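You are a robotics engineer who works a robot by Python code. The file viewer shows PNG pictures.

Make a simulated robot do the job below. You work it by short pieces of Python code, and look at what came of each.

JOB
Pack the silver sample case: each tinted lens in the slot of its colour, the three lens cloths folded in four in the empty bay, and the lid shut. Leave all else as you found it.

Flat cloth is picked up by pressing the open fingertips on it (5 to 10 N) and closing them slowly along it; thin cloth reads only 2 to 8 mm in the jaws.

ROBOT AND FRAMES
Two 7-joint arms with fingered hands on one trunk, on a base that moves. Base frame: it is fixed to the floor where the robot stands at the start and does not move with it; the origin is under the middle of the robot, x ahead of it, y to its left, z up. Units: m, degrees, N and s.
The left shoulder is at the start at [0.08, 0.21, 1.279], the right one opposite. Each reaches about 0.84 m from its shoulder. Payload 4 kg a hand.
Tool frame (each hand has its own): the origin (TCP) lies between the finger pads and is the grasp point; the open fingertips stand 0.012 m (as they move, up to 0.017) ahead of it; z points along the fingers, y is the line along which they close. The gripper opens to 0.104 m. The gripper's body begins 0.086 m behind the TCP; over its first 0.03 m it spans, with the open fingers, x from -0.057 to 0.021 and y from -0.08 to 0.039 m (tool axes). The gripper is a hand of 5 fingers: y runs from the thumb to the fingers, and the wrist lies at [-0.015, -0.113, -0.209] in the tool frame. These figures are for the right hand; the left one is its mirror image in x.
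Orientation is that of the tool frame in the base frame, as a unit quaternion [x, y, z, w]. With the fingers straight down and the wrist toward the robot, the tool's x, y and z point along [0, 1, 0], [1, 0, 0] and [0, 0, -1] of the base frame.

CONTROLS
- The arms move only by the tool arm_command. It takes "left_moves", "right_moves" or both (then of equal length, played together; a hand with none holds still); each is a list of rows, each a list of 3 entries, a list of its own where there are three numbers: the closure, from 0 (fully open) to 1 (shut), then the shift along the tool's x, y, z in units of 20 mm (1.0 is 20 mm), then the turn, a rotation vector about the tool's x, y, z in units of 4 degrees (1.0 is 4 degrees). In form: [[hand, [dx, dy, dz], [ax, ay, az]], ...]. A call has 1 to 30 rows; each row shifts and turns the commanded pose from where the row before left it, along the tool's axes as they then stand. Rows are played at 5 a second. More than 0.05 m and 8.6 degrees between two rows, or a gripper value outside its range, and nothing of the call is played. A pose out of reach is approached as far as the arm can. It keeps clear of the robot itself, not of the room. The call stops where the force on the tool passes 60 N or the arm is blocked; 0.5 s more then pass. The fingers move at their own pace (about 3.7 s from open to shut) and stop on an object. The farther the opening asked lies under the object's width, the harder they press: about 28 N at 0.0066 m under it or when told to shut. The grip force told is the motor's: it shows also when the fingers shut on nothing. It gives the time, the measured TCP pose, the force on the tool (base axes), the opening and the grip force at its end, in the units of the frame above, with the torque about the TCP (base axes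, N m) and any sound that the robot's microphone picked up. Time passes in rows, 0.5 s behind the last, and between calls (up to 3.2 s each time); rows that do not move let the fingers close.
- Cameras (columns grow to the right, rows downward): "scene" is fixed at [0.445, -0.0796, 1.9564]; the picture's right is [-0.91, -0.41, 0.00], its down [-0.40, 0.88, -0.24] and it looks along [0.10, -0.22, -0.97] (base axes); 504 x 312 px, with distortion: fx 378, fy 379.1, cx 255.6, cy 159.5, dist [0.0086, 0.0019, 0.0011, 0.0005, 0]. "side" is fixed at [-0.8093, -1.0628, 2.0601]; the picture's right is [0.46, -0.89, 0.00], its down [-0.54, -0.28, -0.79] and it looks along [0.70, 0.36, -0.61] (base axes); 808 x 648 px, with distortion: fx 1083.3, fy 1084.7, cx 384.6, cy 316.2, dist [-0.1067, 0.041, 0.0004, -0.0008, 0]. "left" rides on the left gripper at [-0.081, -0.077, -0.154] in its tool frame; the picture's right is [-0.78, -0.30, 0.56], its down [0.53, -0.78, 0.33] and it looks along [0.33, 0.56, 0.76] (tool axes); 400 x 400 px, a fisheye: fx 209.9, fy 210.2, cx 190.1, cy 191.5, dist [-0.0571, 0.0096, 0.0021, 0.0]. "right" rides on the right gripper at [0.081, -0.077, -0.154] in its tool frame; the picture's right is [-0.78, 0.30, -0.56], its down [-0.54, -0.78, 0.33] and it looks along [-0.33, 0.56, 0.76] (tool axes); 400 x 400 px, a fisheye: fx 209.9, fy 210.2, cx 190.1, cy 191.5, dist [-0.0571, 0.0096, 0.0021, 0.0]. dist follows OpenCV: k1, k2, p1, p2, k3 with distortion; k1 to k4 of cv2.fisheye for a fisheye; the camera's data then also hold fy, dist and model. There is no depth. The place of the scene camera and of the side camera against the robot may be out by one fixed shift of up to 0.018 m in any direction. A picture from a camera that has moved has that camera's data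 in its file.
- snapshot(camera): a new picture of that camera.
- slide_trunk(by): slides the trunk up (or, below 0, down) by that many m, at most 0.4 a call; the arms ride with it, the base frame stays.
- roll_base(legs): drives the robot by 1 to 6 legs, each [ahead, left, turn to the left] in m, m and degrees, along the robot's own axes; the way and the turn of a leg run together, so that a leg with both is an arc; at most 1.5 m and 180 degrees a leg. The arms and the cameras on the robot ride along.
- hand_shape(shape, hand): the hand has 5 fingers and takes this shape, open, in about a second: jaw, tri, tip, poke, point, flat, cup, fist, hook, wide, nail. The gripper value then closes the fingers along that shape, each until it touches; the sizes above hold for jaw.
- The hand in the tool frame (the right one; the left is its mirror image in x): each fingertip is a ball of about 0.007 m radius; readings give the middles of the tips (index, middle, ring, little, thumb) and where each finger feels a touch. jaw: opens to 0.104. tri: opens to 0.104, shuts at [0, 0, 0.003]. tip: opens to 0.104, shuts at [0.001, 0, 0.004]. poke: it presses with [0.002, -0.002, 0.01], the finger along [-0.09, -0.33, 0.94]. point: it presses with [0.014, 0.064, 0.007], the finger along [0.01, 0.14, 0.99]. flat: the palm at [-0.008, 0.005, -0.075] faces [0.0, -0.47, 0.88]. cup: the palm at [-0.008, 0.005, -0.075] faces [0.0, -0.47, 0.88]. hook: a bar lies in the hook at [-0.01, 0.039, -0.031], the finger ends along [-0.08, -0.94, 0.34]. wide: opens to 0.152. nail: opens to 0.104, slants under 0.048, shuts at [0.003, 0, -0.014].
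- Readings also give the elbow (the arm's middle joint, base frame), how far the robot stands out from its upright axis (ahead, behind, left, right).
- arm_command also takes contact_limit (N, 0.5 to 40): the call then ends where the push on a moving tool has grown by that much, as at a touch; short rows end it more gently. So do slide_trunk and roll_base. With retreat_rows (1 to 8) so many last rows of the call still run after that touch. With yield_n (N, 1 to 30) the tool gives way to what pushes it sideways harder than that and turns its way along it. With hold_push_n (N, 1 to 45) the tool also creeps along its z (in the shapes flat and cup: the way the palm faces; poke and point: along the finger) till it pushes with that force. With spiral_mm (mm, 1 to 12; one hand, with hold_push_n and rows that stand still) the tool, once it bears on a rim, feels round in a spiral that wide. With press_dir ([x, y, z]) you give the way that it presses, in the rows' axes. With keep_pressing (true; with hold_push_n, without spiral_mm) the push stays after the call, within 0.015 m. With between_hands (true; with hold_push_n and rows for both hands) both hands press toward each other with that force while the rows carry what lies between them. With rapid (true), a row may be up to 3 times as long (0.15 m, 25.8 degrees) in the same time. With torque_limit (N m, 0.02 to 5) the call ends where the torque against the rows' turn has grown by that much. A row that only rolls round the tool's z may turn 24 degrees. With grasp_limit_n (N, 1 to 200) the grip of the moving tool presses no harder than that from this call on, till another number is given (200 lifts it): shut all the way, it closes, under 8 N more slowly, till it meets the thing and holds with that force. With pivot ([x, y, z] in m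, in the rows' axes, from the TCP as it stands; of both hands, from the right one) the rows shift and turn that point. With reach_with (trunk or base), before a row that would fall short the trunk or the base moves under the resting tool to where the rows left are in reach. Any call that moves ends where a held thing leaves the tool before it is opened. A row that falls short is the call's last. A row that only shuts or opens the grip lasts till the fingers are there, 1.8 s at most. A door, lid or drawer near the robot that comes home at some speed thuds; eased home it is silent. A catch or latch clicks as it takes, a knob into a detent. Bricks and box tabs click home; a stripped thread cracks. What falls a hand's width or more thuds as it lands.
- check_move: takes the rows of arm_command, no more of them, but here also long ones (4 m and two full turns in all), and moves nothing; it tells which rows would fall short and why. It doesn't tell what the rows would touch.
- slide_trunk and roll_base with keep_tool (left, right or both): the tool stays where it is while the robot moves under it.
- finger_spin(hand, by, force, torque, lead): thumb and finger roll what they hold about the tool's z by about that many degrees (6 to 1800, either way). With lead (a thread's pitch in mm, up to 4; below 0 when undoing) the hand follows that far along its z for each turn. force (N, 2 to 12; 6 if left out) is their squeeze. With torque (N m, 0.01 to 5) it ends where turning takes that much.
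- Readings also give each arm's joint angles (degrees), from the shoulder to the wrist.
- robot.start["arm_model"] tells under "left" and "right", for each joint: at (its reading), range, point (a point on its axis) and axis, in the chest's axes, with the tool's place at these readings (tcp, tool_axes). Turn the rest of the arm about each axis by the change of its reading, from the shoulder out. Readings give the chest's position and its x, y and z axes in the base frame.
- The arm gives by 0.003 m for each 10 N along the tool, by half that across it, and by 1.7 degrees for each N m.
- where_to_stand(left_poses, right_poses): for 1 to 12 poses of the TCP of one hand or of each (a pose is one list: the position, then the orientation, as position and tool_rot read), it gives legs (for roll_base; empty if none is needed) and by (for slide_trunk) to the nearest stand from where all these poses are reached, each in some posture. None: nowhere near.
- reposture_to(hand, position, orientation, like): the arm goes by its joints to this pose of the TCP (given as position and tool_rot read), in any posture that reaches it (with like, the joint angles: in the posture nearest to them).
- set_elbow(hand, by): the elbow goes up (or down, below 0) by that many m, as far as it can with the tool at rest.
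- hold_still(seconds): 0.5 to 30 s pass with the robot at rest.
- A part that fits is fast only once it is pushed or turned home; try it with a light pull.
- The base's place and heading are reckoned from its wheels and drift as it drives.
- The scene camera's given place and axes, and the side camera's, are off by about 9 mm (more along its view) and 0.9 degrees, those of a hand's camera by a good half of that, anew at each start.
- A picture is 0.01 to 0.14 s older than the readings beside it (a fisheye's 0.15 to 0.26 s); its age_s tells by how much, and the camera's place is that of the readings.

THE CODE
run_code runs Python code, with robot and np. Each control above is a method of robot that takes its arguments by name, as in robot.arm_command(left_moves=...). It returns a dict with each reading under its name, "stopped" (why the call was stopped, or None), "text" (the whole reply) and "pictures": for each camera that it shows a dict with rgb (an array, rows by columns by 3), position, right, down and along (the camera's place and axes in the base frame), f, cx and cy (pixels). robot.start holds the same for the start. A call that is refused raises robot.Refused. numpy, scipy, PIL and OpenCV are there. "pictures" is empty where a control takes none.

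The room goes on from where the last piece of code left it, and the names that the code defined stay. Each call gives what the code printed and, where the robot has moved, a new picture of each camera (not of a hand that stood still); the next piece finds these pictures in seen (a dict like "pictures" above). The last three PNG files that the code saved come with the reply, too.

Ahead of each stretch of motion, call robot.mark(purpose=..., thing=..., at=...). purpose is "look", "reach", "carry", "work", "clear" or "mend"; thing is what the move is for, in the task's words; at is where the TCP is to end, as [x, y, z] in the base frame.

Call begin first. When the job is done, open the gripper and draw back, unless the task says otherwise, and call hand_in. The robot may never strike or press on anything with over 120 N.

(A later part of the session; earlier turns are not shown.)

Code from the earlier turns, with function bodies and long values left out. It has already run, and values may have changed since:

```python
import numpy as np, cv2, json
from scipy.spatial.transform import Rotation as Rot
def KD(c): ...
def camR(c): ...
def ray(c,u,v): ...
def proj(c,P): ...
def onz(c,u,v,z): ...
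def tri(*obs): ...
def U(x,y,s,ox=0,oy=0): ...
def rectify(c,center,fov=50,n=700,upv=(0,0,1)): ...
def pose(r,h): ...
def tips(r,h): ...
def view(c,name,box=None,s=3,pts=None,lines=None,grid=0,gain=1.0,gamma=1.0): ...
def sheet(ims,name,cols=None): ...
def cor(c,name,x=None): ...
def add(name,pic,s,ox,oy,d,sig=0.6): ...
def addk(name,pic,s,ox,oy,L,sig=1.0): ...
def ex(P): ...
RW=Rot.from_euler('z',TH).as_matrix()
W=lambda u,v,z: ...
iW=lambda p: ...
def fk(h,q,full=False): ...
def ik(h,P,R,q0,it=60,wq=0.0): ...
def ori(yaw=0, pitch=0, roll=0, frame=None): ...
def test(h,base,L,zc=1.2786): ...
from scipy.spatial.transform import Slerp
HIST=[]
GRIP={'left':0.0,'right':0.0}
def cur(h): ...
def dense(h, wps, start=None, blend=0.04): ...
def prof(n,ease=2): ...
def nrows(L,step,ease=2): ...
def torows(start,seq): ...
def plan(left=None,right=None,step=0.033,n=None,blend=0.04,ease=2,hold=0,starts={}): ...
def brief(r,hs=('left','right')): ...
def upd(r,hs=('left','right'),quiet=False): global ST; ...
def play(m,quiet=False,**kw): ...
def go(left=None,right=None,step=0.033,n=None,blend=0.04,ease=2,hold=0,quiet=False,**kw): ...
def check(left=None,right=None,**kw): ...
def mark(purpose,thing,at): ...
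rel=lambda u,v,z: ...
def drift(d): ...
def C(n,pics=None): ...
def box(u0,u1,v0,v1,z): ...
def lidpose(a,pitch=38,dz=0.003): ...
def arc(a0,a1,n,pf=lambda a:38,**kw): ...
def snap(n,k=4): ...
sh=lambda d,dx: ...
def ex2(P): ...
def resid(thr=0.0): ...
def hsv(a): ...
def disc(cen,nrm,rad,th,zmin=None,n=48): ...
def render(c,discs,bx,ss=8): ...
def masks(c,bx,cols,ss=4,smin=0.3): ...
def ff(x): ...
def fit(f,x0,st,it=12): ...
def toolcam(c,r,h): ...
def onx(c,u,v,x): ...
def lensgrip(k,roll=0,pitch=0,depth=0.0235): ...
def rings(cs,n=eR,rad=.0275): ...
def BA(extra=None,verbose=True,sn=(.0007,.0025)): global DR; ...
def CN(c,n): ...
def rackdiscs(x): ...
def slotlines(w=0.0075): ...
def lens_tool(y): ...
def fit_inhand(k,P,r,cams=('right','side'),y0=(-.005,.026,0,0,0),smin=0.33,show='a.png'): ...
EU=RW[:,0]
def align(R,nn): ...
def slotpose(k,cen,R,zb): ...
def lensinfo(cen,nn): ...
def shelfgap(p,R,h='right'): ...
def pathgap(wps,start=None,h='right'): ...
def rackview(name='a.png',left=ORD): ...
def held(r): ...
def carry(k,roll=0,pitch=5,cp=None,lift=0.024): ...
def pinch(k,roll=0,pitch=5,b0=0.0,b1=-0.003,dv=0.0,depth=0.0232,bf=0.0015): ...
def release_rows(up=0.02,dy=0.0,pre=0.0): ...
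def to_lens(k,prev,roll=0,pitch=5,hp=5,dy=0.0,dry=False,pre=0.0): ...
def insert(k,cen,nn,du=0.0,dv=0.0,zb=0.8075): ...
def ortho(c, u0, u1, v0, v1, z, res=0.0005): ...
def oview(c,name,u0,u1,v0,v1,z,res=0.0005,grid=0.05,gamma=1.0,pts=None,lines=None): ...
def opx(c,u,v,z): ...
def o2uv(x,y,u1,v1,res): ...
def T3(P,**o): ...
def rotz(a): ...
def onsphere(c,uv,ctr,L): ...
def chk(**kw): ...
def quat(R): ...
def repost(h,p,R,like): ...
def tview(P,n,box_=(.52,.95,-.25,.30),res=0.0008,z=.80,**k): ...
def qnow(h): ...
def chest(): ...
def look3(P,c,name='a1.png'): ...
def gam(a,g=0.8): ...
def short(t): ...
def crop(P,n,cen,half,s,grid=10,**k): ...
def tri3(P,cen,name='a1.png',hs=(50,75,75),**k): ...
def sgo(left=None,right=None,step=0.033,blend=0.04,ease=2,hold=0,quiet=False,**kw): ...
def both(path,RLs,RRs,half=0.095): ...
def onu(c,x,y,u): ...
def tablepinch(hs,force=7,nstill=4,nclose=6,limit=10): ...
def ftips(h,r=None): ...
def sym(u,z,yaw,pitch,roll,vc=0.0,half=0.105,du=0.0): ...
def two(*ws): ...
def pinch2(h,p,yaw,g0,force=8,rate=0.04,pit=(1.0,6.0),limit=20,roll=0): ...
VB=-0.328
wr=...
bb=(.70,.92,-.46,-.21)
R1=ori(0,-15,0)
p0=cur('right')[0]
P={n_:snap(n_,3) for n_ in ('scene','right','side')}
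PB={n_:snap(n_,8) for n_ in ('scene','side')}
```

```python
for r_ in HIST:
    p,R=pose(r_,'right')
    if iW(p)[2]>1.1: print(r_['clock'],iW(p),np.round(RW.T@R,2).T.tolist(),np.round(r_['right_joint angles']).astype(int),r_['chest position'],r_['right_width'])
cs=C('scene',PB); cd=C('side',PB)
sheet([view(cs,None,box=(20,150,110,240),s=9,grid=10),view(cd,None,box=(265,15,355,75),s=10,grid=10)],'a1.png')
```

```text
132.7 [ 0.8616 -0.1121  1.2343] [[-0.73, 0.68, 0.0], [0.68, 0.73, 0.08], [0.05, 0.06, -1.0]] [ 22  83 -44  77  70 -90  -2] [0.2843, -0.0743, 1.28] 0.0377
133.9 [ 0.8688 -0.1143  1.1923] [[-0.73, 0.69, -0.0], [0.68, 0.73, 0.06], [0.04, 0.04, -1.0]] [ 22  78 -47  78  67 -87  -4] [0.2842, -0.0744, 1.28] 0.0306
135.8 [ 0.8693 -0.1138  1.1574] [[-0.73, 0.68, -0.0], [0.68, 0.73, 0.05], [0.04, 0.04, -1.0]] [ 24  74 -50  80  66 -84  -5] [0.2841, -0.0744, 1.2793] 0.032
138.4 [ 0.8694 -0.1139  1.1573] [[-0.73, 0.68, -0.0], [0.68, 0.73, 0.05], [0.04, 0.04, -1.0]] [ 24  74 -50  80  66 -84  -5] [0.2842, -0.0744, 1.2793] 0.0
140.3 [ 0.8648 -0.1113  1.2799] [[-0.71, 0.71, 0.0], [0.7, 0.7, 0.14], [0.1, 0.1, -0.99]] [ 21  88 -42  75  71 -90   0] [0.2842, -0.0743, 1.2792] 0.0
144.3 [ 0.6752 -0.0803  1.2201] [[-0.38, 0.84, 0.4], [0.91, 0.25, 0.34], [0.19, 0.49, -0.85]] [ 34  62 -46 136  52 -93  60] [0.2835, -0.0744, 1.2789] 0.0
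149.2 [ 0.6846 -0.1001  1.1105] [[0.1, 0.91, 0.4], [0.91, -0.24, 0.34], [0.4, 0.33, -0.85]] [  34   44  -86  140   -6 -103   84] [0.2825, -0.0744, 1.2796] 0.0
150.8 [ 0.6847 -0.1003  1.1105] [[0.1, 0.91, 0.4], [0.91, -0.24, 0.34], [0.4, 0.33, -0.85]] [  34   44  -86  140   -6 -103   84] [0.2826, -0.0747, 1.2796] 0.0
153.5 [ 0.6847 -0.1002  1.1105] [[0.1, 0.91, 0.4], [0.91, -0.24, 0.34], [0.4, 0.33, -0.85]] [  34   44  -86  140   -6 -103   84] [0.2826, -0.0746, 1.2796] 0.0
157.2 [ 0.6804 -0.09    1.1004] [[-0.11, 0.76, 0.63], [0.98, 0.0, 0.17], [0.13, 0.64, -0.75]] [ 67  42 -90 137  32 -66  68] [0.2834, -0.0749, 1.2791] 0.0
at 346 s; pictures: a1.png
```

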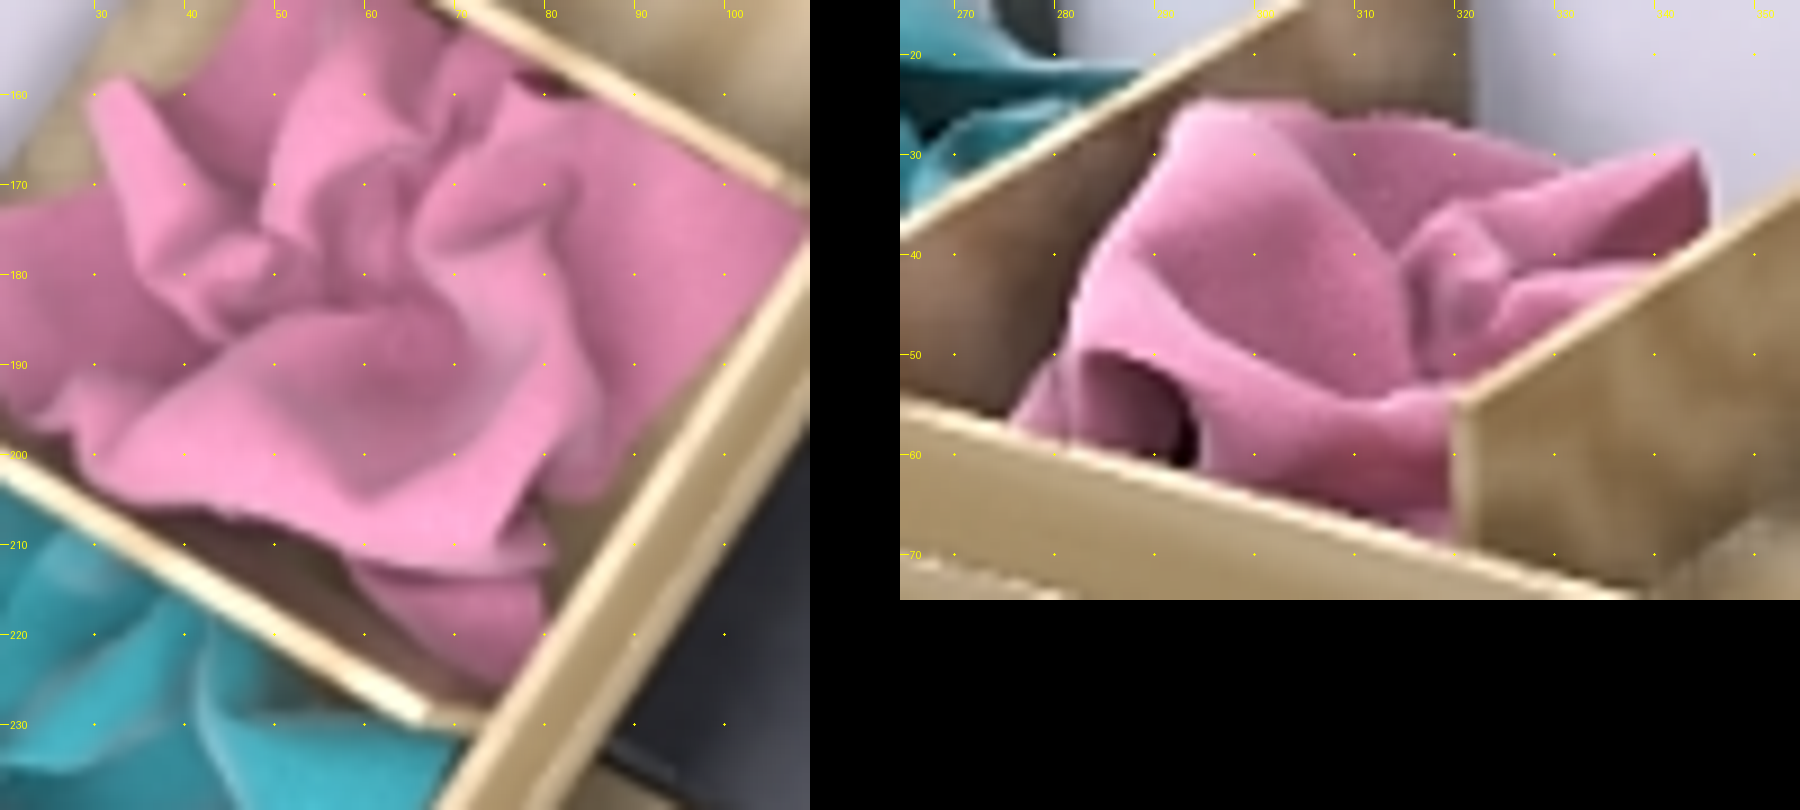

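```python
for s_,d_ in [((75,209),(283.5,49.5)),((77.5,205),(289,51)),((80.5,200.5),(293.5,56)),((80.5,211.5),(281.5,58)),((60.5,205),(287,40))]:
    print(s_,T3(PB,scene=s_,side=d_))
def frame(zdir,ydir):
    z=np.array(zdir,float); z/=np.linalg.norm(z); y=np.array(ydir,float); y-=z*(y@z); y/=np.linalg.norm(y)
    return RW@np.column_stack([np.cross(y,z),y,z])
Rp=frame((0.5,0.2,-0.85),(0,1,0.2))
print(np.round(RW.T@Rp,2))
pp=W(0.829,0.05,1.168)
wr=[(W(0.70,-0.2,1.05),ori(35,15,10)),(W(0.70,-0.05,1.24),frame((0.5,0.2,-0.85),(0.3,1,0.3))),(pp-Rp[:,2]*0.05,Rp),(pp,Rp),(W(0.755,0.04,1.29),Rp)]
print(chk(right=wr))
for n_,q in (('wrist',(-.015,-.113,-.209)),('cam',(.081,-.077,-.154)),('fback',(0,.055,-.05)),('thumb',(0,-.055,-.05)),('idx',(.021,0.02,-.05)),('little',(-.043,.03,-.019))): print(n_,iW(pp+Rp@np.array(q)))
```

```text
(75, 209) (array([0.8203, 0.0592, 1.1791]), array([0.0006, 0.0006]))
(77.5, 205) (array([0.8225, 0.0494, 1.177 ]), array([0.0006, 0.0006]))
(80.5, 200.5) (array([0.826 , 0.0404, 1.1677]), array([0.0005, 0.0005]))
(80.5, 211.5) (array([0.8142, 0.0601, 1.1636]), array([0.001, 0.001]))
(60.5, 205) (array([0.8455, 0.0666, 1.1881]), array([0.0022, 0.0022]))
[[-0.87 -0.01  0.5 ]
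 [ 0.1   0.98  0.2 ]
 [-0.49  0.22 -0.84]]
25 rows: every row is in reach
wrist [ 0.7398 -0.1032  1.3269]
cam [ 0.6833 -0.0478  1.2416]
fback [0.8034 0.0937 1.2224]
thumb [ 0.805  -0.0136  1.1981]
idx [0.7856 0.0616 1.2044]
little [0.8564 0.0713 1.2116]
at 346 s; pictures: scene, side
```

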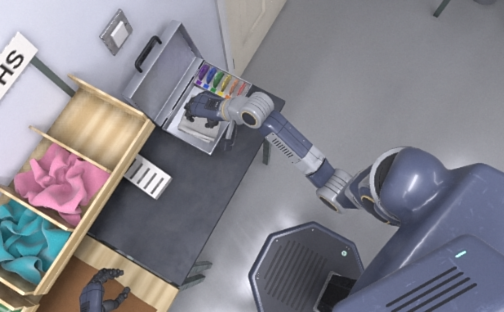

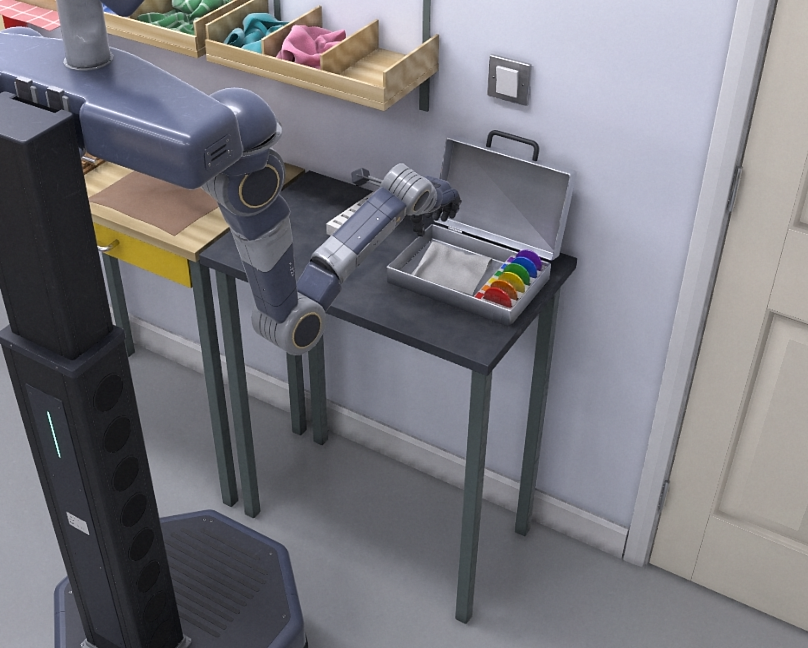

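```python
def hs(h,az,el=0,tw=0):
    # handshake pose: fingers toward azimuth az, elevation el; tw>0 pronates toward palm down
    a,e=np.radians([az,el]); z=np.array([np.cos(a)*np.cos(e),np.sin(a)*np.cos(e),np.sin(e)]); l=np.array([-np.sin(a),np.cos(a),0]); up=np.cross(z,l)
    y0=l if h=='left' else -l
    t=np.radians(tw); return frame(z,y0*np.cos(t)+up*np.sin(t))
Rp=frame((0.5,0.28,-0.82),(0,1,0.3)); pp=W(0.830,0.049,1.166)
wr=[(W(0.69,-0.2,1.05),ori(35,15,10)),(W(0.70,-0.05,1.24),frame((0.5,0.25,-0.85),(0.3,1,0.3))),(pp-Rp[:,2]*0.05,Rp),(pp,Rp),(W(0.77,0.03,1.29),Rp)]
for az,el in [(-40,-10),(-55,-10),(-30,-20),(-20,-10)]:
    Rl_=hs('left',az,el); tl=W(0.78,0.065,1.205)
    wl=[(W(0.67,0.2,1.0),hs('left',-60,-40)),(tl-Rl_[:,2]*0.09,Rl_),(tl-Rl_[:,2]*0.07,Rl_),(tl-Rl_[:,2]*0.05,Rl_),(tl,Rl_)]
    print(az,el,chk(left=wl,right=wr)[:300])
```

```text
-40 -10 25 rows: every row is in reach
-55 -10 25 rows: every row is in reach
-30 -20 25 rows: every row is in reach
-20 -10 25 rows: every row is in reach
at 346 s; pictures: scene, side
```

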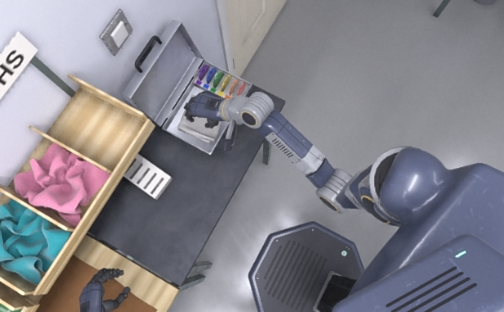

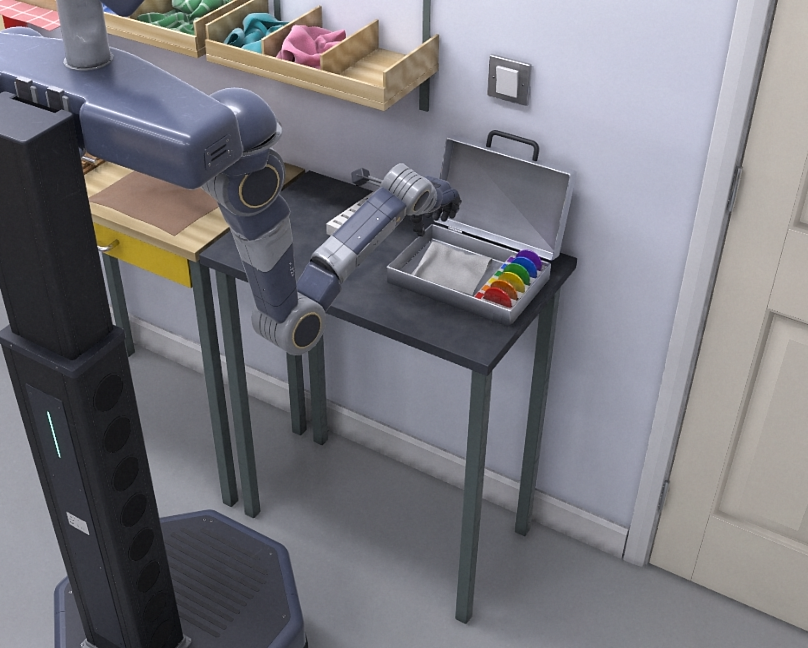

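```python
def handpts(h,g):
    s=1 if h=='right' else -1; w=0.104*(1-g)/2; L=[]
    for x,zt in ((.006,.004),(-.011,.004),(-.028,0),(-.043,-.015)):
        L+=[((x,w+.007,zt),.007),((x,w*.8+.021,-.03),.009),((x,w*.4+.03,-.06),.010),((x,.028,-.09),.013)]
    L+=[((0,-w-.008,.003),.007),((0,-w*.9-.022,-.018),.009),((0,-w*.5-.035,-.05),.014),((0,-.04,-.08),.019),((-.017,0,-.12),.038),((-.015,-.071,-.153),.042),((-.015,-.113,-.209),.052),((.081,-.077,-.154),.025)]
    return np.array([(q[0]*s,q[1],q[2]) for q,_ in L]),np.array([r_ for _,r_ in L])
BOX={'shelf':(.793,.99,-.186,.7,1.123,1.139),'lip':(.793,.803,-.186,.7,1.123,1.169),'table':(.60,.99,-.52,1.2,.77,.798),'rack':(.79,.97,-.137,-.04,.798,.824),
     'case_f':(.718,.722,-.504,-.237,.798,.838),'case_l':(.718,.893,-.241,-.237,.798,.838),'case_b':(.889,.893,-.504,-.237,.798,.838),'lens':(.718,.893,-.504,-.424,.798,.864),'wall':(.99,1.2,-2,2,0,2.5),'brk':(.81,.99,-.168,-.142,1.103,1.123)}
for i,v_ in enumerate((-.182,-.0425,.0965,.232)): BOX['div%d'%i]=(.80,.99,v_-.004,v_+.004,1.123,1.20)
def gap(h,p,R,g):
    Q,rr=handpts(h,g); X=(p+Q@R.T)@RW; best=(9,None)
    for k,b in BOX.items():
        lo=np.array(b[0::2]);hi=np.array(b[1::2]); d=np.linalg.norm(np.maximum(np.maximum(lo-X,X-hi),0),axis=1)-rr
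        if d.min()<best[0]: best=(round(float(d.min()),4),k,int(d.argmin()))
    return best
def pgap(h,wps,blend=0.04,start=None):
    at,L,_=dense(h,wps,start,blend); return min((gap(h,*at(t))+(round(t/L,2),) for t in np.linspace(0,L,80)),key=lambda x:x[0])
print(np.allclose(iW(pp),pp@RW))
Rl_=hs('left',-42,-12)
wl=[(W(0.67,0.2,1.0),hs('left',-65,-40),0.65),(W(0.68,0.16,1.14),hs('left',-48,-18),0.62),(W(0.705,0.14,1.215),Rl_,0.62)]
wr=[(W(0.69,-0.22,1.04),ori(30,15,10),0.65),(W(0.69,-0.07,1.22),frame((0.5,0.27,-0.83),(0.35,1,0.35)),0.62),(W(0.78,0.022,1.24),Rp,0.62),(pp-Rp[:,2]*0.04,Rp,0.62)]
print(pgap('left',wl),pgap('right',wr),gap('right',pp,Rp,0.62))
if min(pgap('left',wl)[0],pgap('right',wr)[0])>0.004:
    mark('reach','pink lens cloth',pp)
    r=sgo(left=wl,right=wr,step=0.036,grasp_limit_n=13)
    P={n_:snap(n_,2) for n_ in ('scene','left','right')}
    fut=[t+Rp[:,2]*0.04 for t in tips(r,'right')[[0,1,4]]]
    sheet([crop(P,'left',pp,60,5,pts=fut),crop(P,'right',pp,70,4.3,pts=fut),crop(P,'scene',pp,40,7.5,pts=fut)],'a1.png')
```

```text
True
(0.0691, 'lip', 4, np.float64(0.97)) (0.0137, 'lip', 16, np.float64(1.0)) (0.0071, 'div2', 1)
L uvz [0.7036 0.1414 1.2149] F [-1.  -3.7  1.1] w 0.0394 gf 0.1 q [ 56  20 -50 133  16 -63  88] el [0.31 0.24 0.99] 
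R uvz [0.811  0.0376 1.1989] F [0.2 1.7 0.1] w 0.0381 gf 0.1 q [ -4  64 -21  72  55 -75 -58] el [ 0.54 -0.25  1.13] 
 t 350.1 stopped: None {"left joints allow a turn about the tool's z of": [30.0, -90.0], "right joints allow a turn about the tool's z of": [220.0, -100.0]}
at 350 s; pictures: scene, right, left, side, a1.png
```

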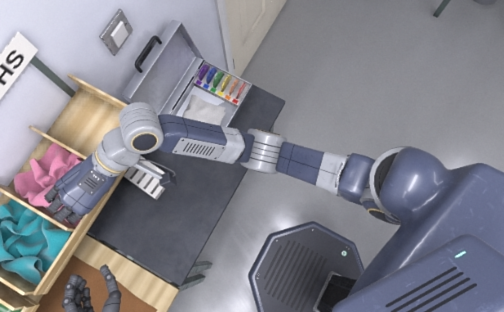

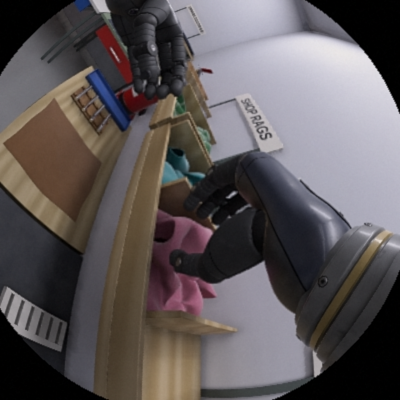

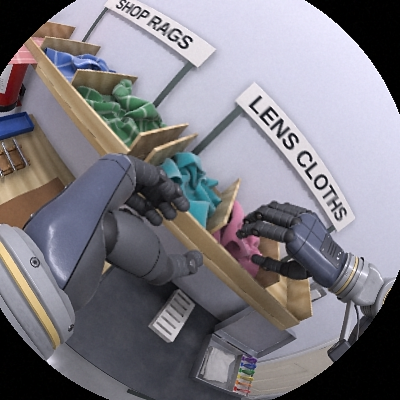

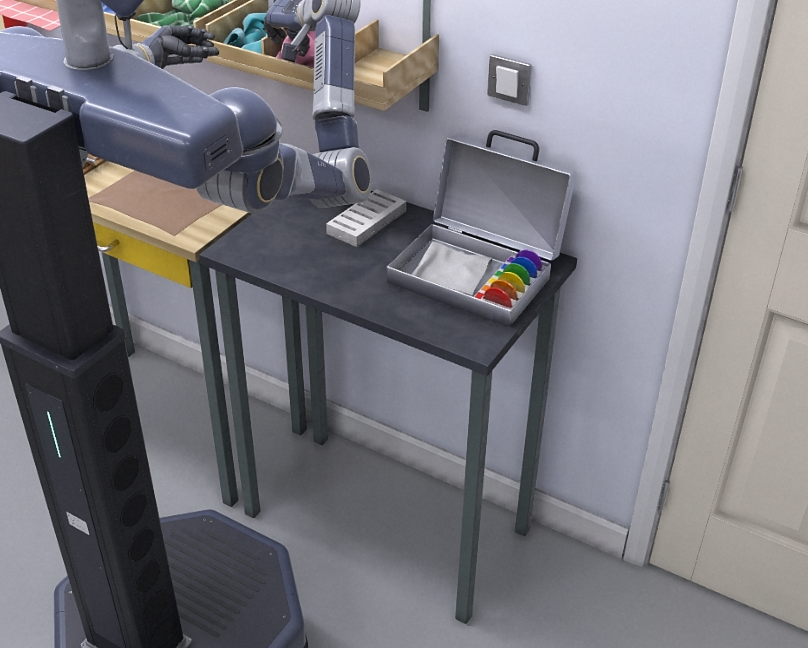

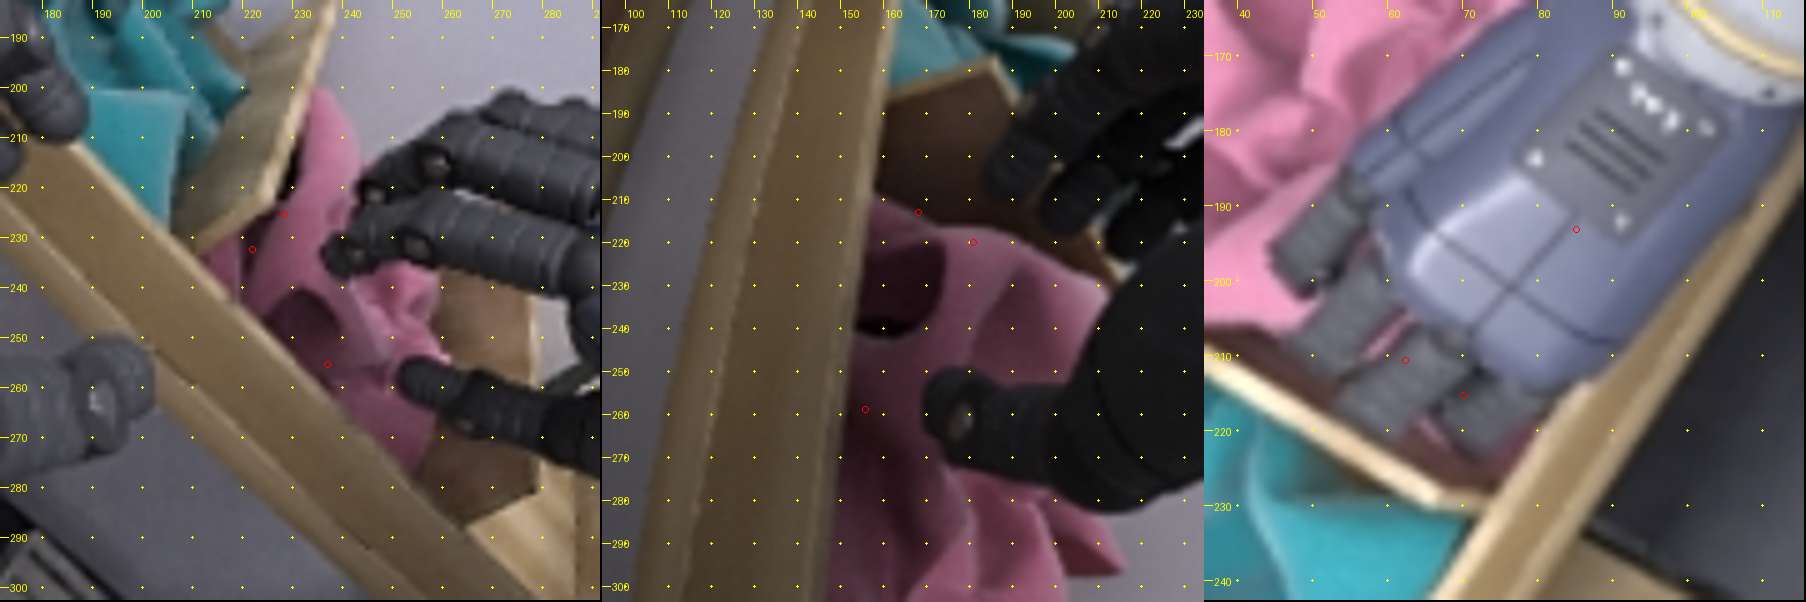

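```python
r=go(right=[(pp+Rp[:,2]*0.002,Rp,0.62)],step=0.014,contact_limit=7)
if not r['stopped']:
    r=play({'right_moves':[[g,[0,0,0],[0,0,0]] for g in (0.8,1.0,1.0)]},grasp_limit_n=13)
    print(ftips('right'))
    mark('work','pink lens cloth',W(0.765,0.04,1.30))
    r=sgo(right=[(W(0.825,0.046,1.22),Rp),(W(0.80,0.042,1.285),Rp),(W(0.765,0.04,1.305),Rp)],step=0.022,hold=3)
    print(ftips('right'))
P={n_:snap(n_,3) for n_ in ('scene','left','right','side')}
cen=W(0.79,0.05,1.22)
sheet([crop(P,'left',cen,70,4.3),crop(P,'right',cen,90,3.3,grid=20),crop(P,'side',cen,55,5.4)],'a1.png')
```

```text
R uvz [0.8308 0.0486 1.1648] F [-1.9  0.1  2.1] w 0.0377 gf 0.1 q [ -5  62 -21  66  55 -70 -63] el [ 0.53 -0.24  1.12] {'right_touch': [None, [-0.0094, 0.0515, -0.0177], None, None, None]}
 t 352.2 stopped: None {"right joints allow a turn about the tool's z of": [200.0, -70.0]}
R uvz [0.8309 0.0493 1.1649] F [-1.7  1.   1.8] w 0.0139 gf 13.0 q [ -5  62 -21  66  55 -70 -62] el [ 0.53 -0.24  1.12] 
 t 353.9 stopped: None {'left_mean force': [-1.35, -3.66, 1.08], 'right_mean force': [-1.63, 1.03, 1.8], "right joints allow a turn about the tool's z of": [200.0, -70.0]}
[[7, 11, 2], [-12, 11, 2], [2, -3, -1]]
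R uvz [0.7649 0.0398 1.3048] F [-2.1  0.1  0.4] w 0.0085 gf 12.5 q [ -5  76 -20  76  56 -86 -45] el [ 0.56 -0.24  1.19] 
 t 356.9 stopped: None {'left_mean force': [-1.71, -3.26, 1.42], 'right_mean force': [-2.11, 0.28, 0.45], "right joints allow a turn about the tool's z of": [180.0, -80.0]}
[[6, 11, 3], [-10, 7, 2], [1, -2, 0]]
at 357 s; pictures: scene, right, side, a1.png
```

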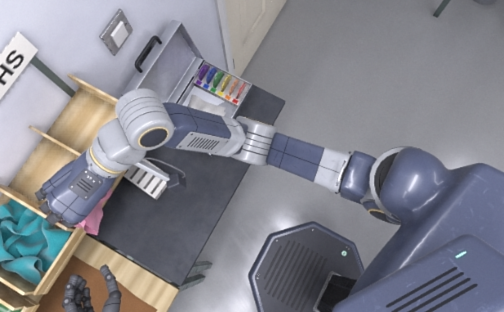

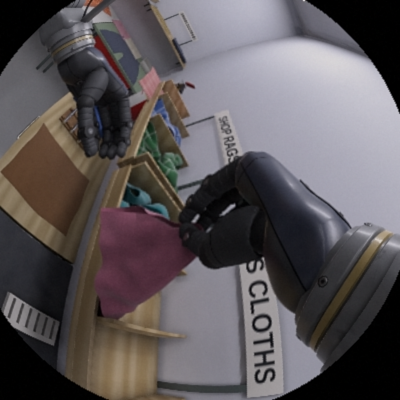

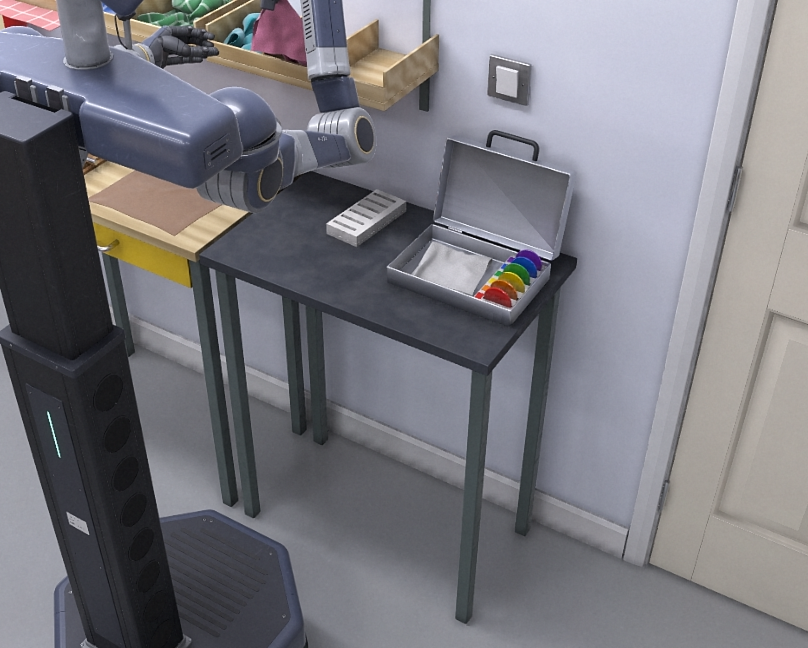

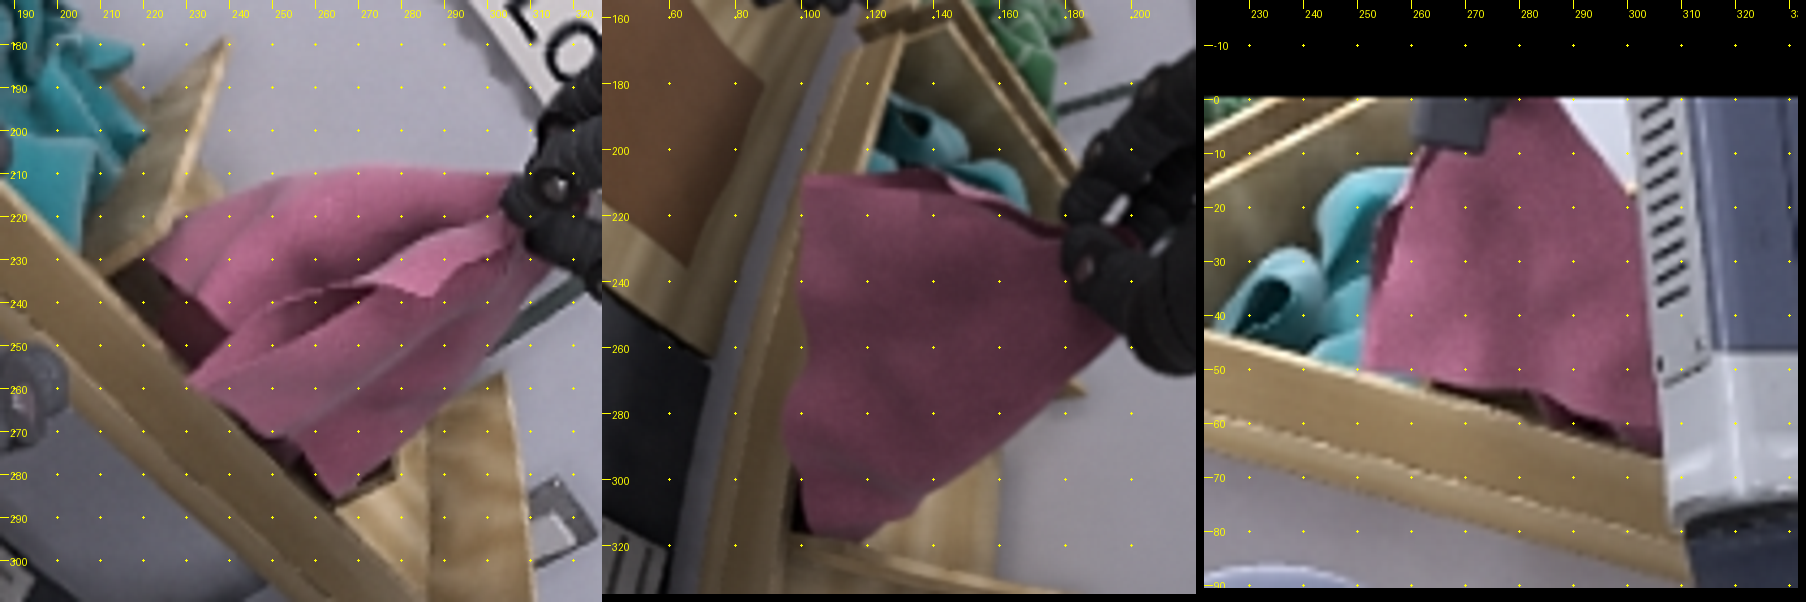

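```python
P={n_:snap(n_,4) for n_ in ('scene','left','right','side')}
cen=W(0.78,0.05,1.24)
sheet([gam(rectify(C('left',P),cen,fov=42,n=900),.8),gam(rectify(C('right',P),cen,fov=85,n=900),.6)],'a1.png')
sheet([view(C('left',P),None,box=(215,200,325,290),s=7,grid=10,gamma=.8),view(C('right',P),None,box=(90,190,200,280),s=7,grid=10,gamma=.6),view(C('scene',P),None,box=(70,185,120,245),s=8,grid=10)],'a2.png')
for h in ('left','right'): print(iW(C(h,P)['position']))
```

```text
[0.5546 0.1709 1.3274]
[ 0.6199 -0.0655  1.3708]
at 357 s; pictures: a1.png
```

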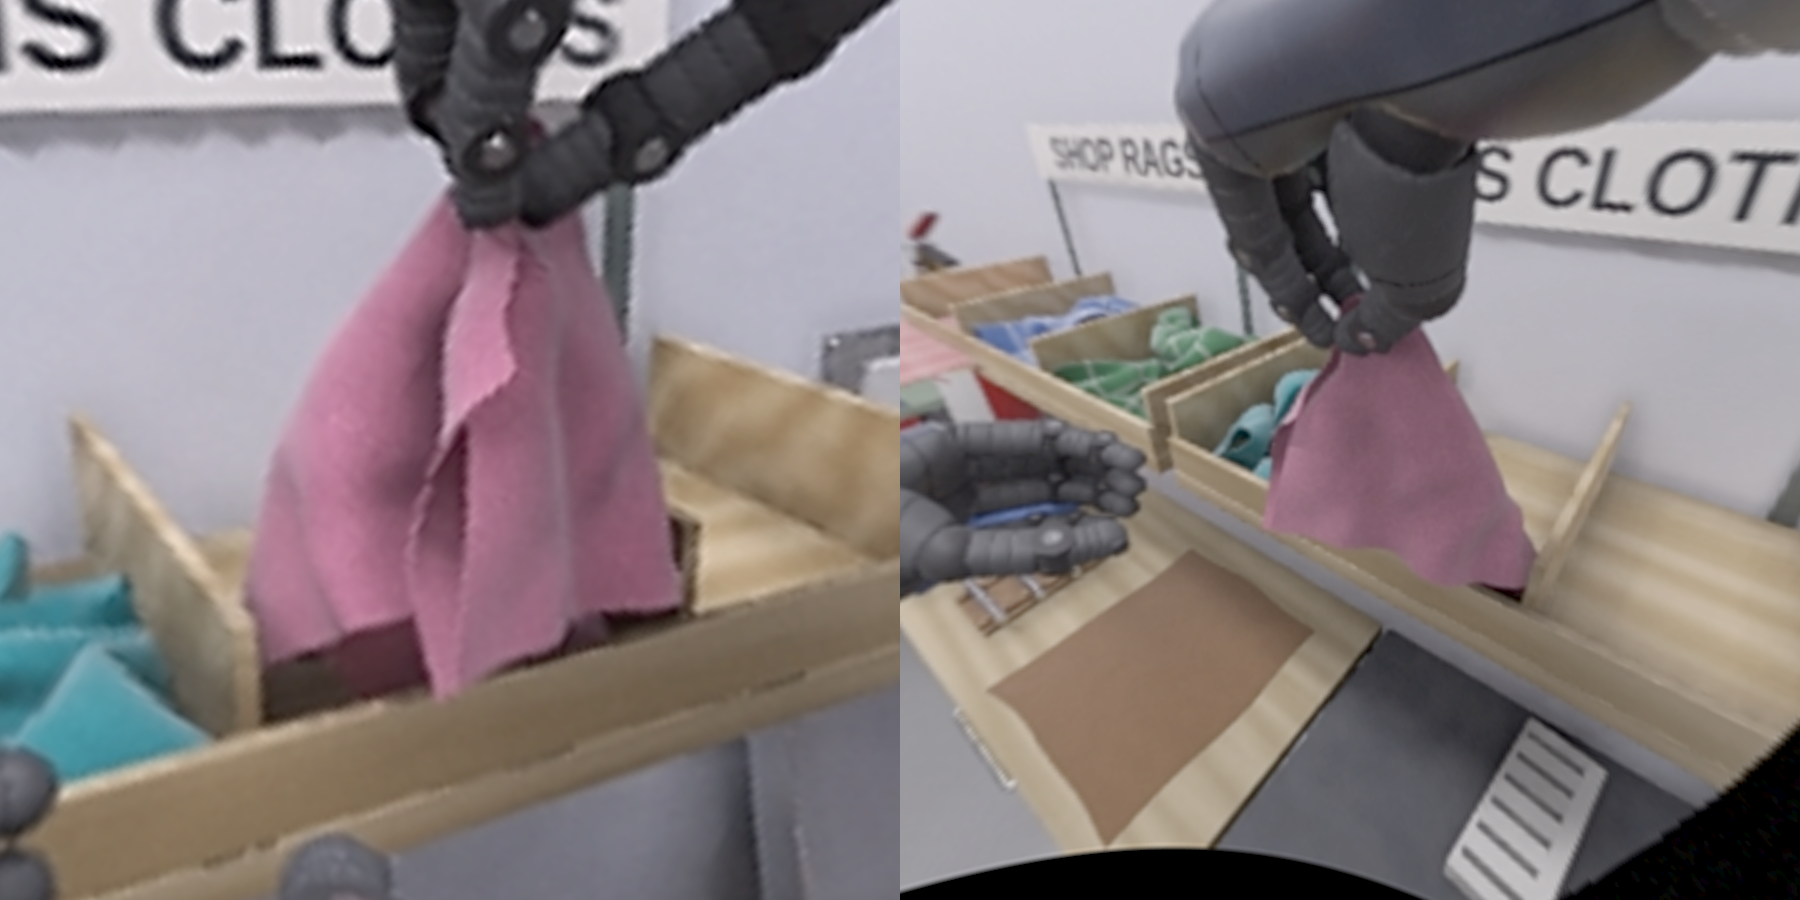

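View /workdir/runs/start0/a2.png

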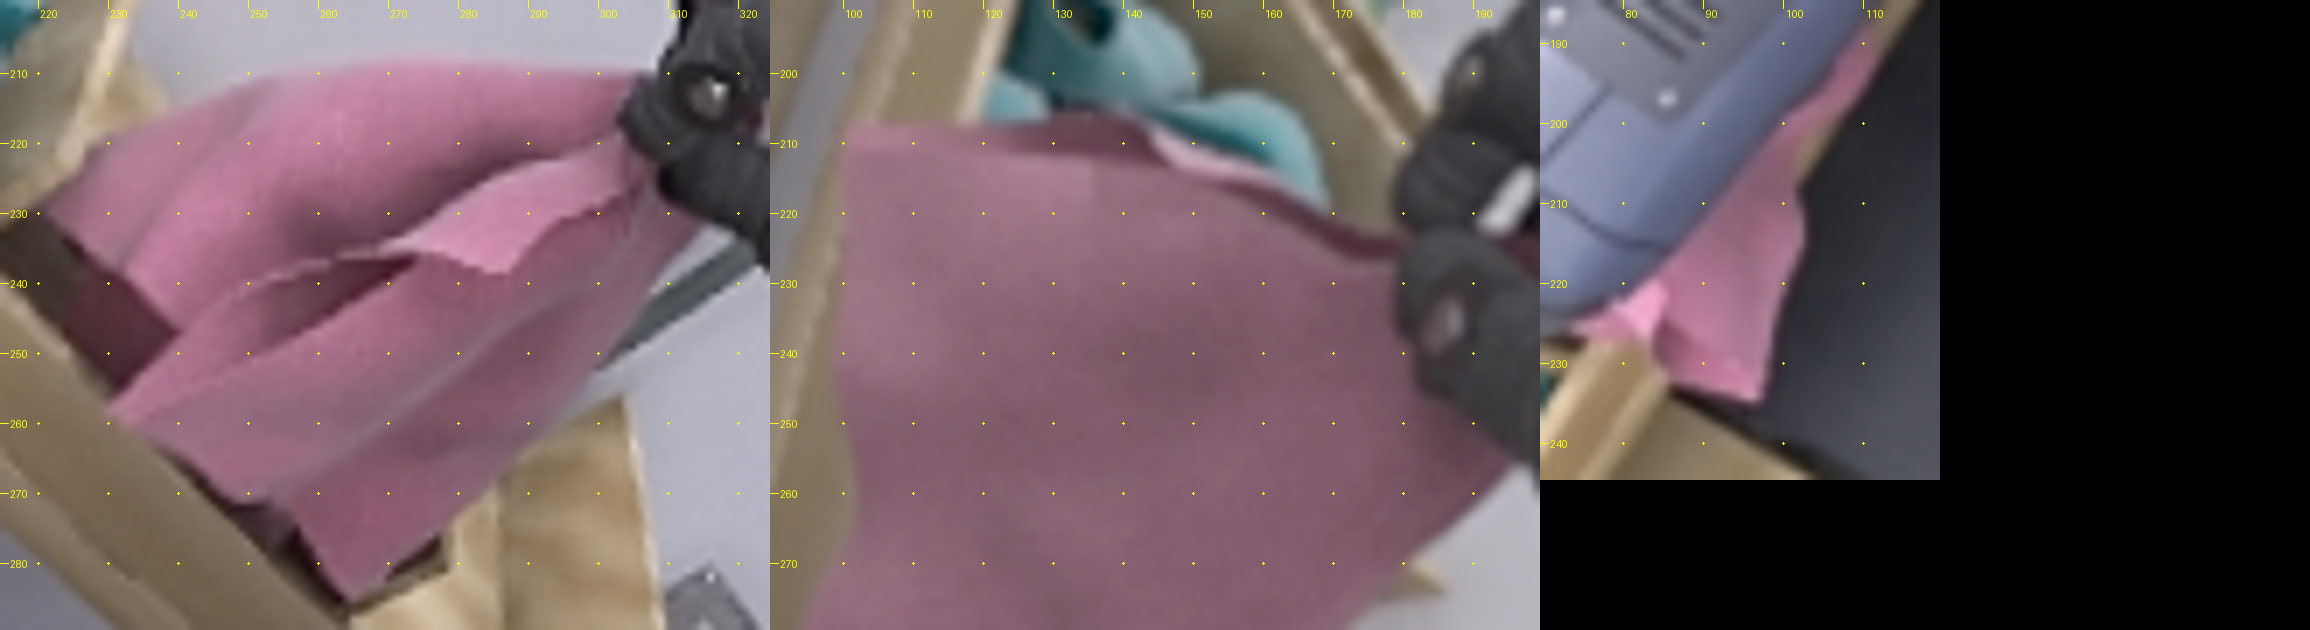

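```python
print('Lc',T3(P,left=(230,258.7),right=(101,207.3),scene=(97,234.6)))
print('Rc',T3(P,left=(233,260.5),right=(100,210.8),scene=(97.3,232.5)))
print('R side edge',T3(P,left=(250,271.5),right=(99,238),scene=(102.5,212)))
print('L front edge',T3(P,left=(250,241),right=(123,207),scene=(84,230)),T3(P,left=(250,241),right=(123,207)))
print('R front edge',T3(P,left=(255,247),right=(125,212)))
print('L wave',T3(P,left=(286.5,238.5),right=(152,215)))
cl=C('left',P)
for q in [(240,247),(232,238),(221,230)]:
    o,d=ray(cl,*q); print(q,[np.round(iW(o+d*t),3) for t in (0.28,0.30,0.32)])
```

```text
Lc (array([0.7405, 0.0755, 1.2045]), array([0.0026, 0.0015, 0.0011]))
Rc (array([0.7416, 0.0711, 1.2046]), array([0.0026, 0.0007, 0.002 ]))
R side edge (array([0.7533, 0.037 , 1.2042]), array([0.0031, 0.0038, 0.0043]))
L front edge (array([0.7536, 0.0759, 1.2317]), array([0.003 , 0.0019, 0.0036])) (array([0.7501, 0.0752, 1.2323]), array([0.001, 0.001]))
R front edge (array([0.7494, 0.0668, 1.2347]), array([0.0034, 0.0034]))
L wave (array([0.7502, 0.0534, 1.2703]), array([0.0041, 0.0041]))
(240, 247) [array([0.779, 0.061, 1.2  ]), array([0.795, 0.053, 1.191]), array([0.811, 0.045, 1.182])]
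(232, 238) [array([0.784, 0.076, 1.198]), array([0.801, 0.069, 1.189]), array([0.817, 0.063, 1.18 ])]
(221, 230) [array([0.787, 0.093, 1.193]), array([0.804, 0.088, 1.183]), array([0.821, 0.082, 1.173])]
at 357 s; pictures: none, as the robot has not moved
```

```python
Rl_=hs('left',-48,0); tl=W(0.7555,0.0615,1.2215)
wl=[(tl-Rl_[:,2]*0.045,Rl_,0.63),(tl,Rl_,0.63)]
print(pgap('left',wl))
mark('reach','pink lens cloth corners',tl)
r=sgo(left=wl,step=0.018,blend=0.015,grasp_limit_n=13)
P={n_:snap(n_,2) for n_ in ('left','right')}
i1=[crop(P,'left',tl,55,4.3,gamma=.8),crop(P,'right',tl,55,4.3,gamma=.6)]
r=play({'left_moves':[[g,[0,0,0],[0,0,0]] for g in (0.8,1.0,1.0)]},grasp_limit_n=13); print(ftips('left'))
P={n_:snap(n_,2) for n_ in ('left','right')}
sheet(i1+[crop(P,'left',tl,55,4.3,gamma=.8),crop(P,'right',tl,55,4.3,gamma=.6)],'a1.png')
```

```text
(0.0214, 'div2', 8, np.float64(1.0))
L uvz [0.755  0.061  1.2225] F [-1.5 -3.2 -0.3] w 0.0394 gf 0.0 q [ 39  20 -50 121   4 -43 102] el [0.34 0.23 0.99] 
 t 359.4 stopped: None {"left joints allow a turn about the tool's z of": [330.0, -110.0]}
L uvz [0.755  0.061  1.2224] F [-1.6 -3.3 -0.4] w 0.0119 gf 13.0 q [ 39  20 -50 121   4 -43 102] el [0.34 0.23 0.99] 
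 t 361.3 stopped: None {'left_mean force': [-1.85, -3.17, -0.34], 'right_mean force': [-2.13, 0.33, 0.4], "left joints allow a turn about the tool's z of": [330.0, -110.0]}
[[-6, 12, 3], [11, 8, 2], [-1, -3, -1]]
at 362 s; pictures: scene, left, side, a1.png
```

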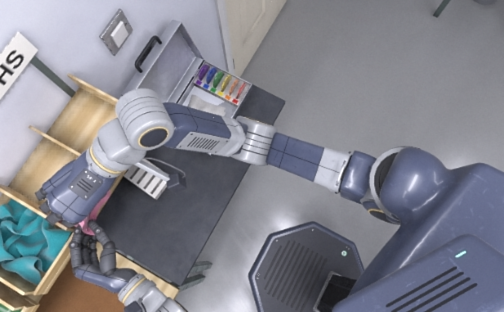

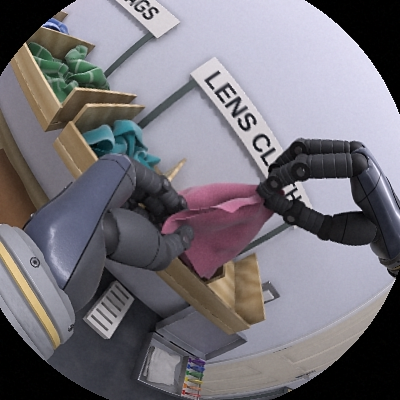

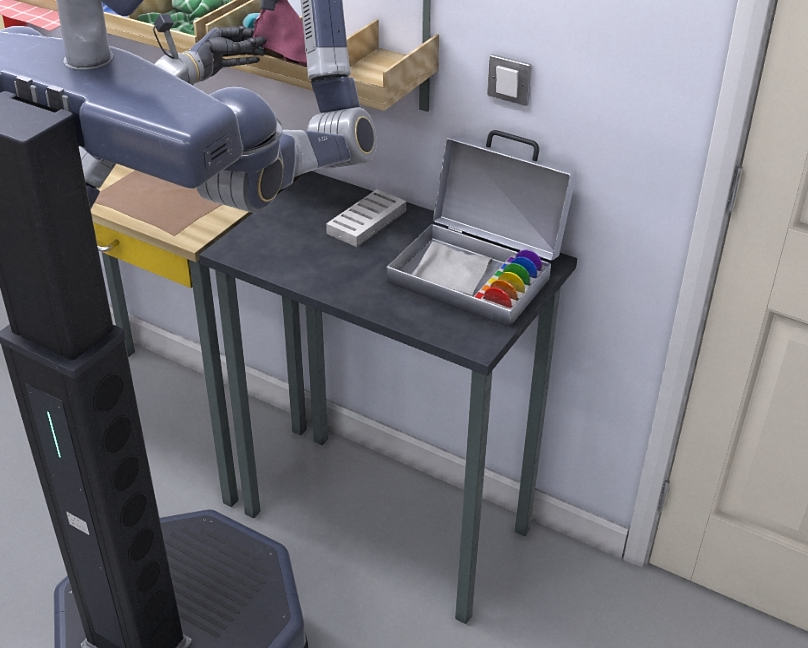

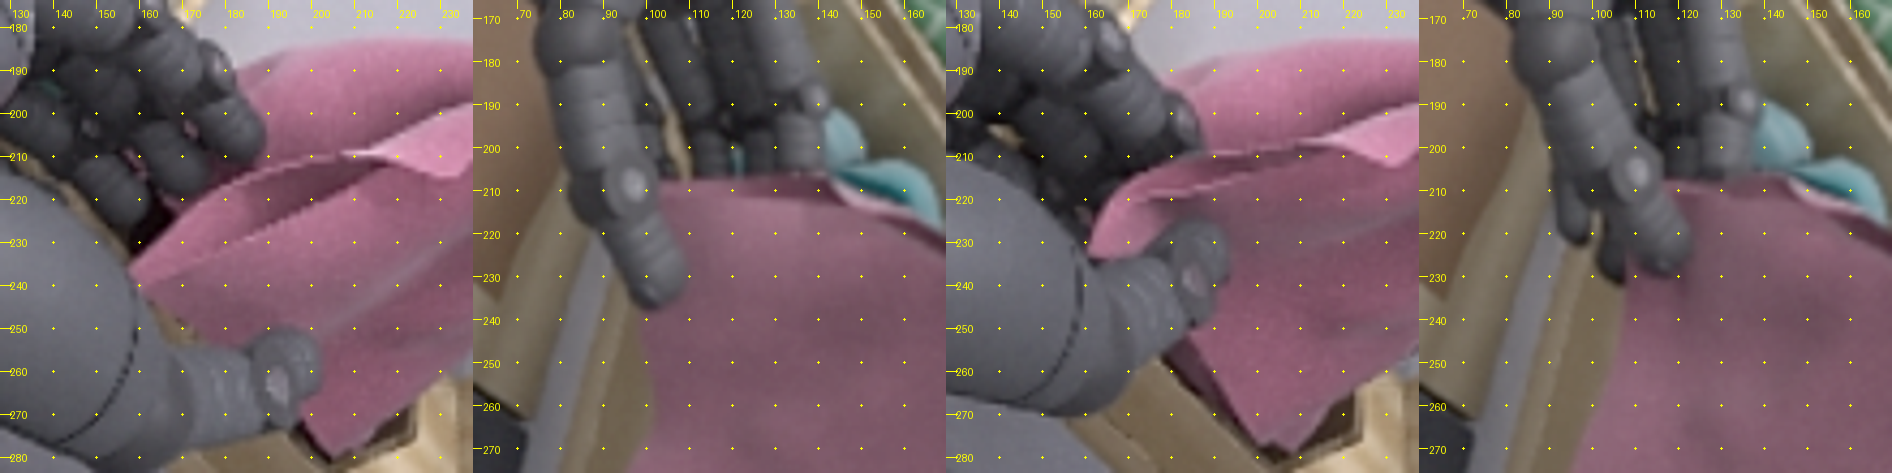

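```python
def mid(Ra,Rb,t=0.5): return Slerp([0,1],Rot.from_matrix([Ra,Rb]))(t).as_matrix()
pl,Rl=cur('left'); pr,Rr=cur('right')
RL2=ori(-28,45,-10); RR2=ori(18,35,42); RL3=ori(-20,18,-10); RR3=ori(12,14,40)
wl=[(W(0.725,0.078,1.305),mid(Rl,RL2)),(W(0.68,0.095,1.37),RL2),(W(0.63,0.103,1.27),ori(-24,35,-10)),(W(0.595,0.103,1.075),RL3)]
wr=[(W(0.73,0.018,1.365),mid(Rr,RR2)),(W(0.68,0.008,1.37),RR2),(W(0.63,0.016,1.27),ori(15,26,41)),(W(0.595,0.016,1.075),RR3)]
def pair(wl,wr,nseg=8):
    # same parameter for both hands: blend each, then sample by waypoint index
    def f(h,w):
        p0,R0=cur(h); Ps=np.array([p0]+[x[0] for x in w]); sl=Slerp(np.arange(len(Ps)),Rot.from_matrix([R0]+[x[1] for x in w]))
        return Ps,sl
    (PL,sL),(PR,sR)=f('left',wl),f('right',wr)
    M=(PL+PR)/2; seg=[max(np.linalg.norm(PL[i+1]-PL[i]),np.linalg.norm(PR[i+1]-PR[i]),0.25*(sL(i).inv()*sL(i+1)).magnitude(),0.25*(sR(i).inv()*sR(i+1)).magnitude(),1e-4) for i in range(len(M)-1)]
    s=np.concatenate([[0],np.cumsum(seg)])
    def lin(t):
        t=min(max(t,0),s[-1]); k=float(np.interp(t,s,np.arange(len(s))))
        return np.array([np.interp(t,s,PL[:,j]) for j in range(3)]),sL(k),np.array([np.interp(t,s,PR[:,j]) for j in range(3)]),sR(k)
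    def at(t,blend):
        for i in range(1,len(s)-1):
            b=min(blend,seg[i-1]/2,seg[i]/2)
            if b>1e-6 and abs(t-s[i])<b:
                a=(t-s[i]+b)/(2*b); A=lin(s[i]-b+a*b); B=lin(s[i]+a*b)
                mr=lambda x,y:(x*Rot.from_rotvec((x.inv()*y).as_rotvec()*a)).as_matrix()
                return A[0]+(B[0]-A[0])*a,mr(A[1],B[1]),A[2]+(B[2]-A[2])*a,mr(A[3],B[3])
        A=lin(t); return A[0],A[1].as_matrix(),A[2],A[3].as_matrix()
    return at,s[-1]
def pplan(wl,wr,step=0.028,blend=0.04,n=None,hold=0):
    at,L=pair(wl,wr); n=n or nrows(L,step,2); S_=[at(t*L,blend) for t in prof(n,2)]; S_+=[S_[-1]]*hold
    d=[np.linalg.norm(x[0]-x[2]) for x in S_]
    gl=min((gap('left',x[0],x[1],GRIP['left']) for x in S_),key=lambda x:x[0]); gr=min((gap('right',x[2],x[3],GRIP['right']) for x in S_),key=lambda x:x[0])
    return {'left_moves':torows(cur('left'),[(x[0],x[1],GRIP['left']) for x in S_]),'right_moves':torows(cur('right'),[(x[2],x[3],GRIP['right']) for x in S_])},(len(S_),round(min(d),4),round(max(d),4),gl,gr)
def pchk(wl,wr,**k):
    m,info=pplan(wl,wr,**k)
    if info[0]>30: m,_=pplan(wl,wr,**{**k,'n':30,'hold':0})
    t=robot.check_move(**m)['text'].split('\nleft fingertips')[0]; return t[:400],info
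def pgo(wl,wr,step=0.028,blend=0.04,hold=0,quiet=False,mingap=0.002,**kw):
    t,info=pchk(wl,wr,step=step,blend=blend)
    if 'every row is in reach' not in t or min(info[3][0],info[4][0])<mingap: print('NOT MOVED',t,info); raise RuntimeError('check')
    return play(pplan(wl,wr,step=step,blend=blend,hold=hold)[0],quiet,**kw)
print(pchk(wl,wr))
```

```text
('every row is in reach', (27, np.float64(0.0794), np.float64(0.087), (0.0365, 'lip', 13), (0.1132, 'div2', 0)))
at 362 s; pictures: scene, side
```

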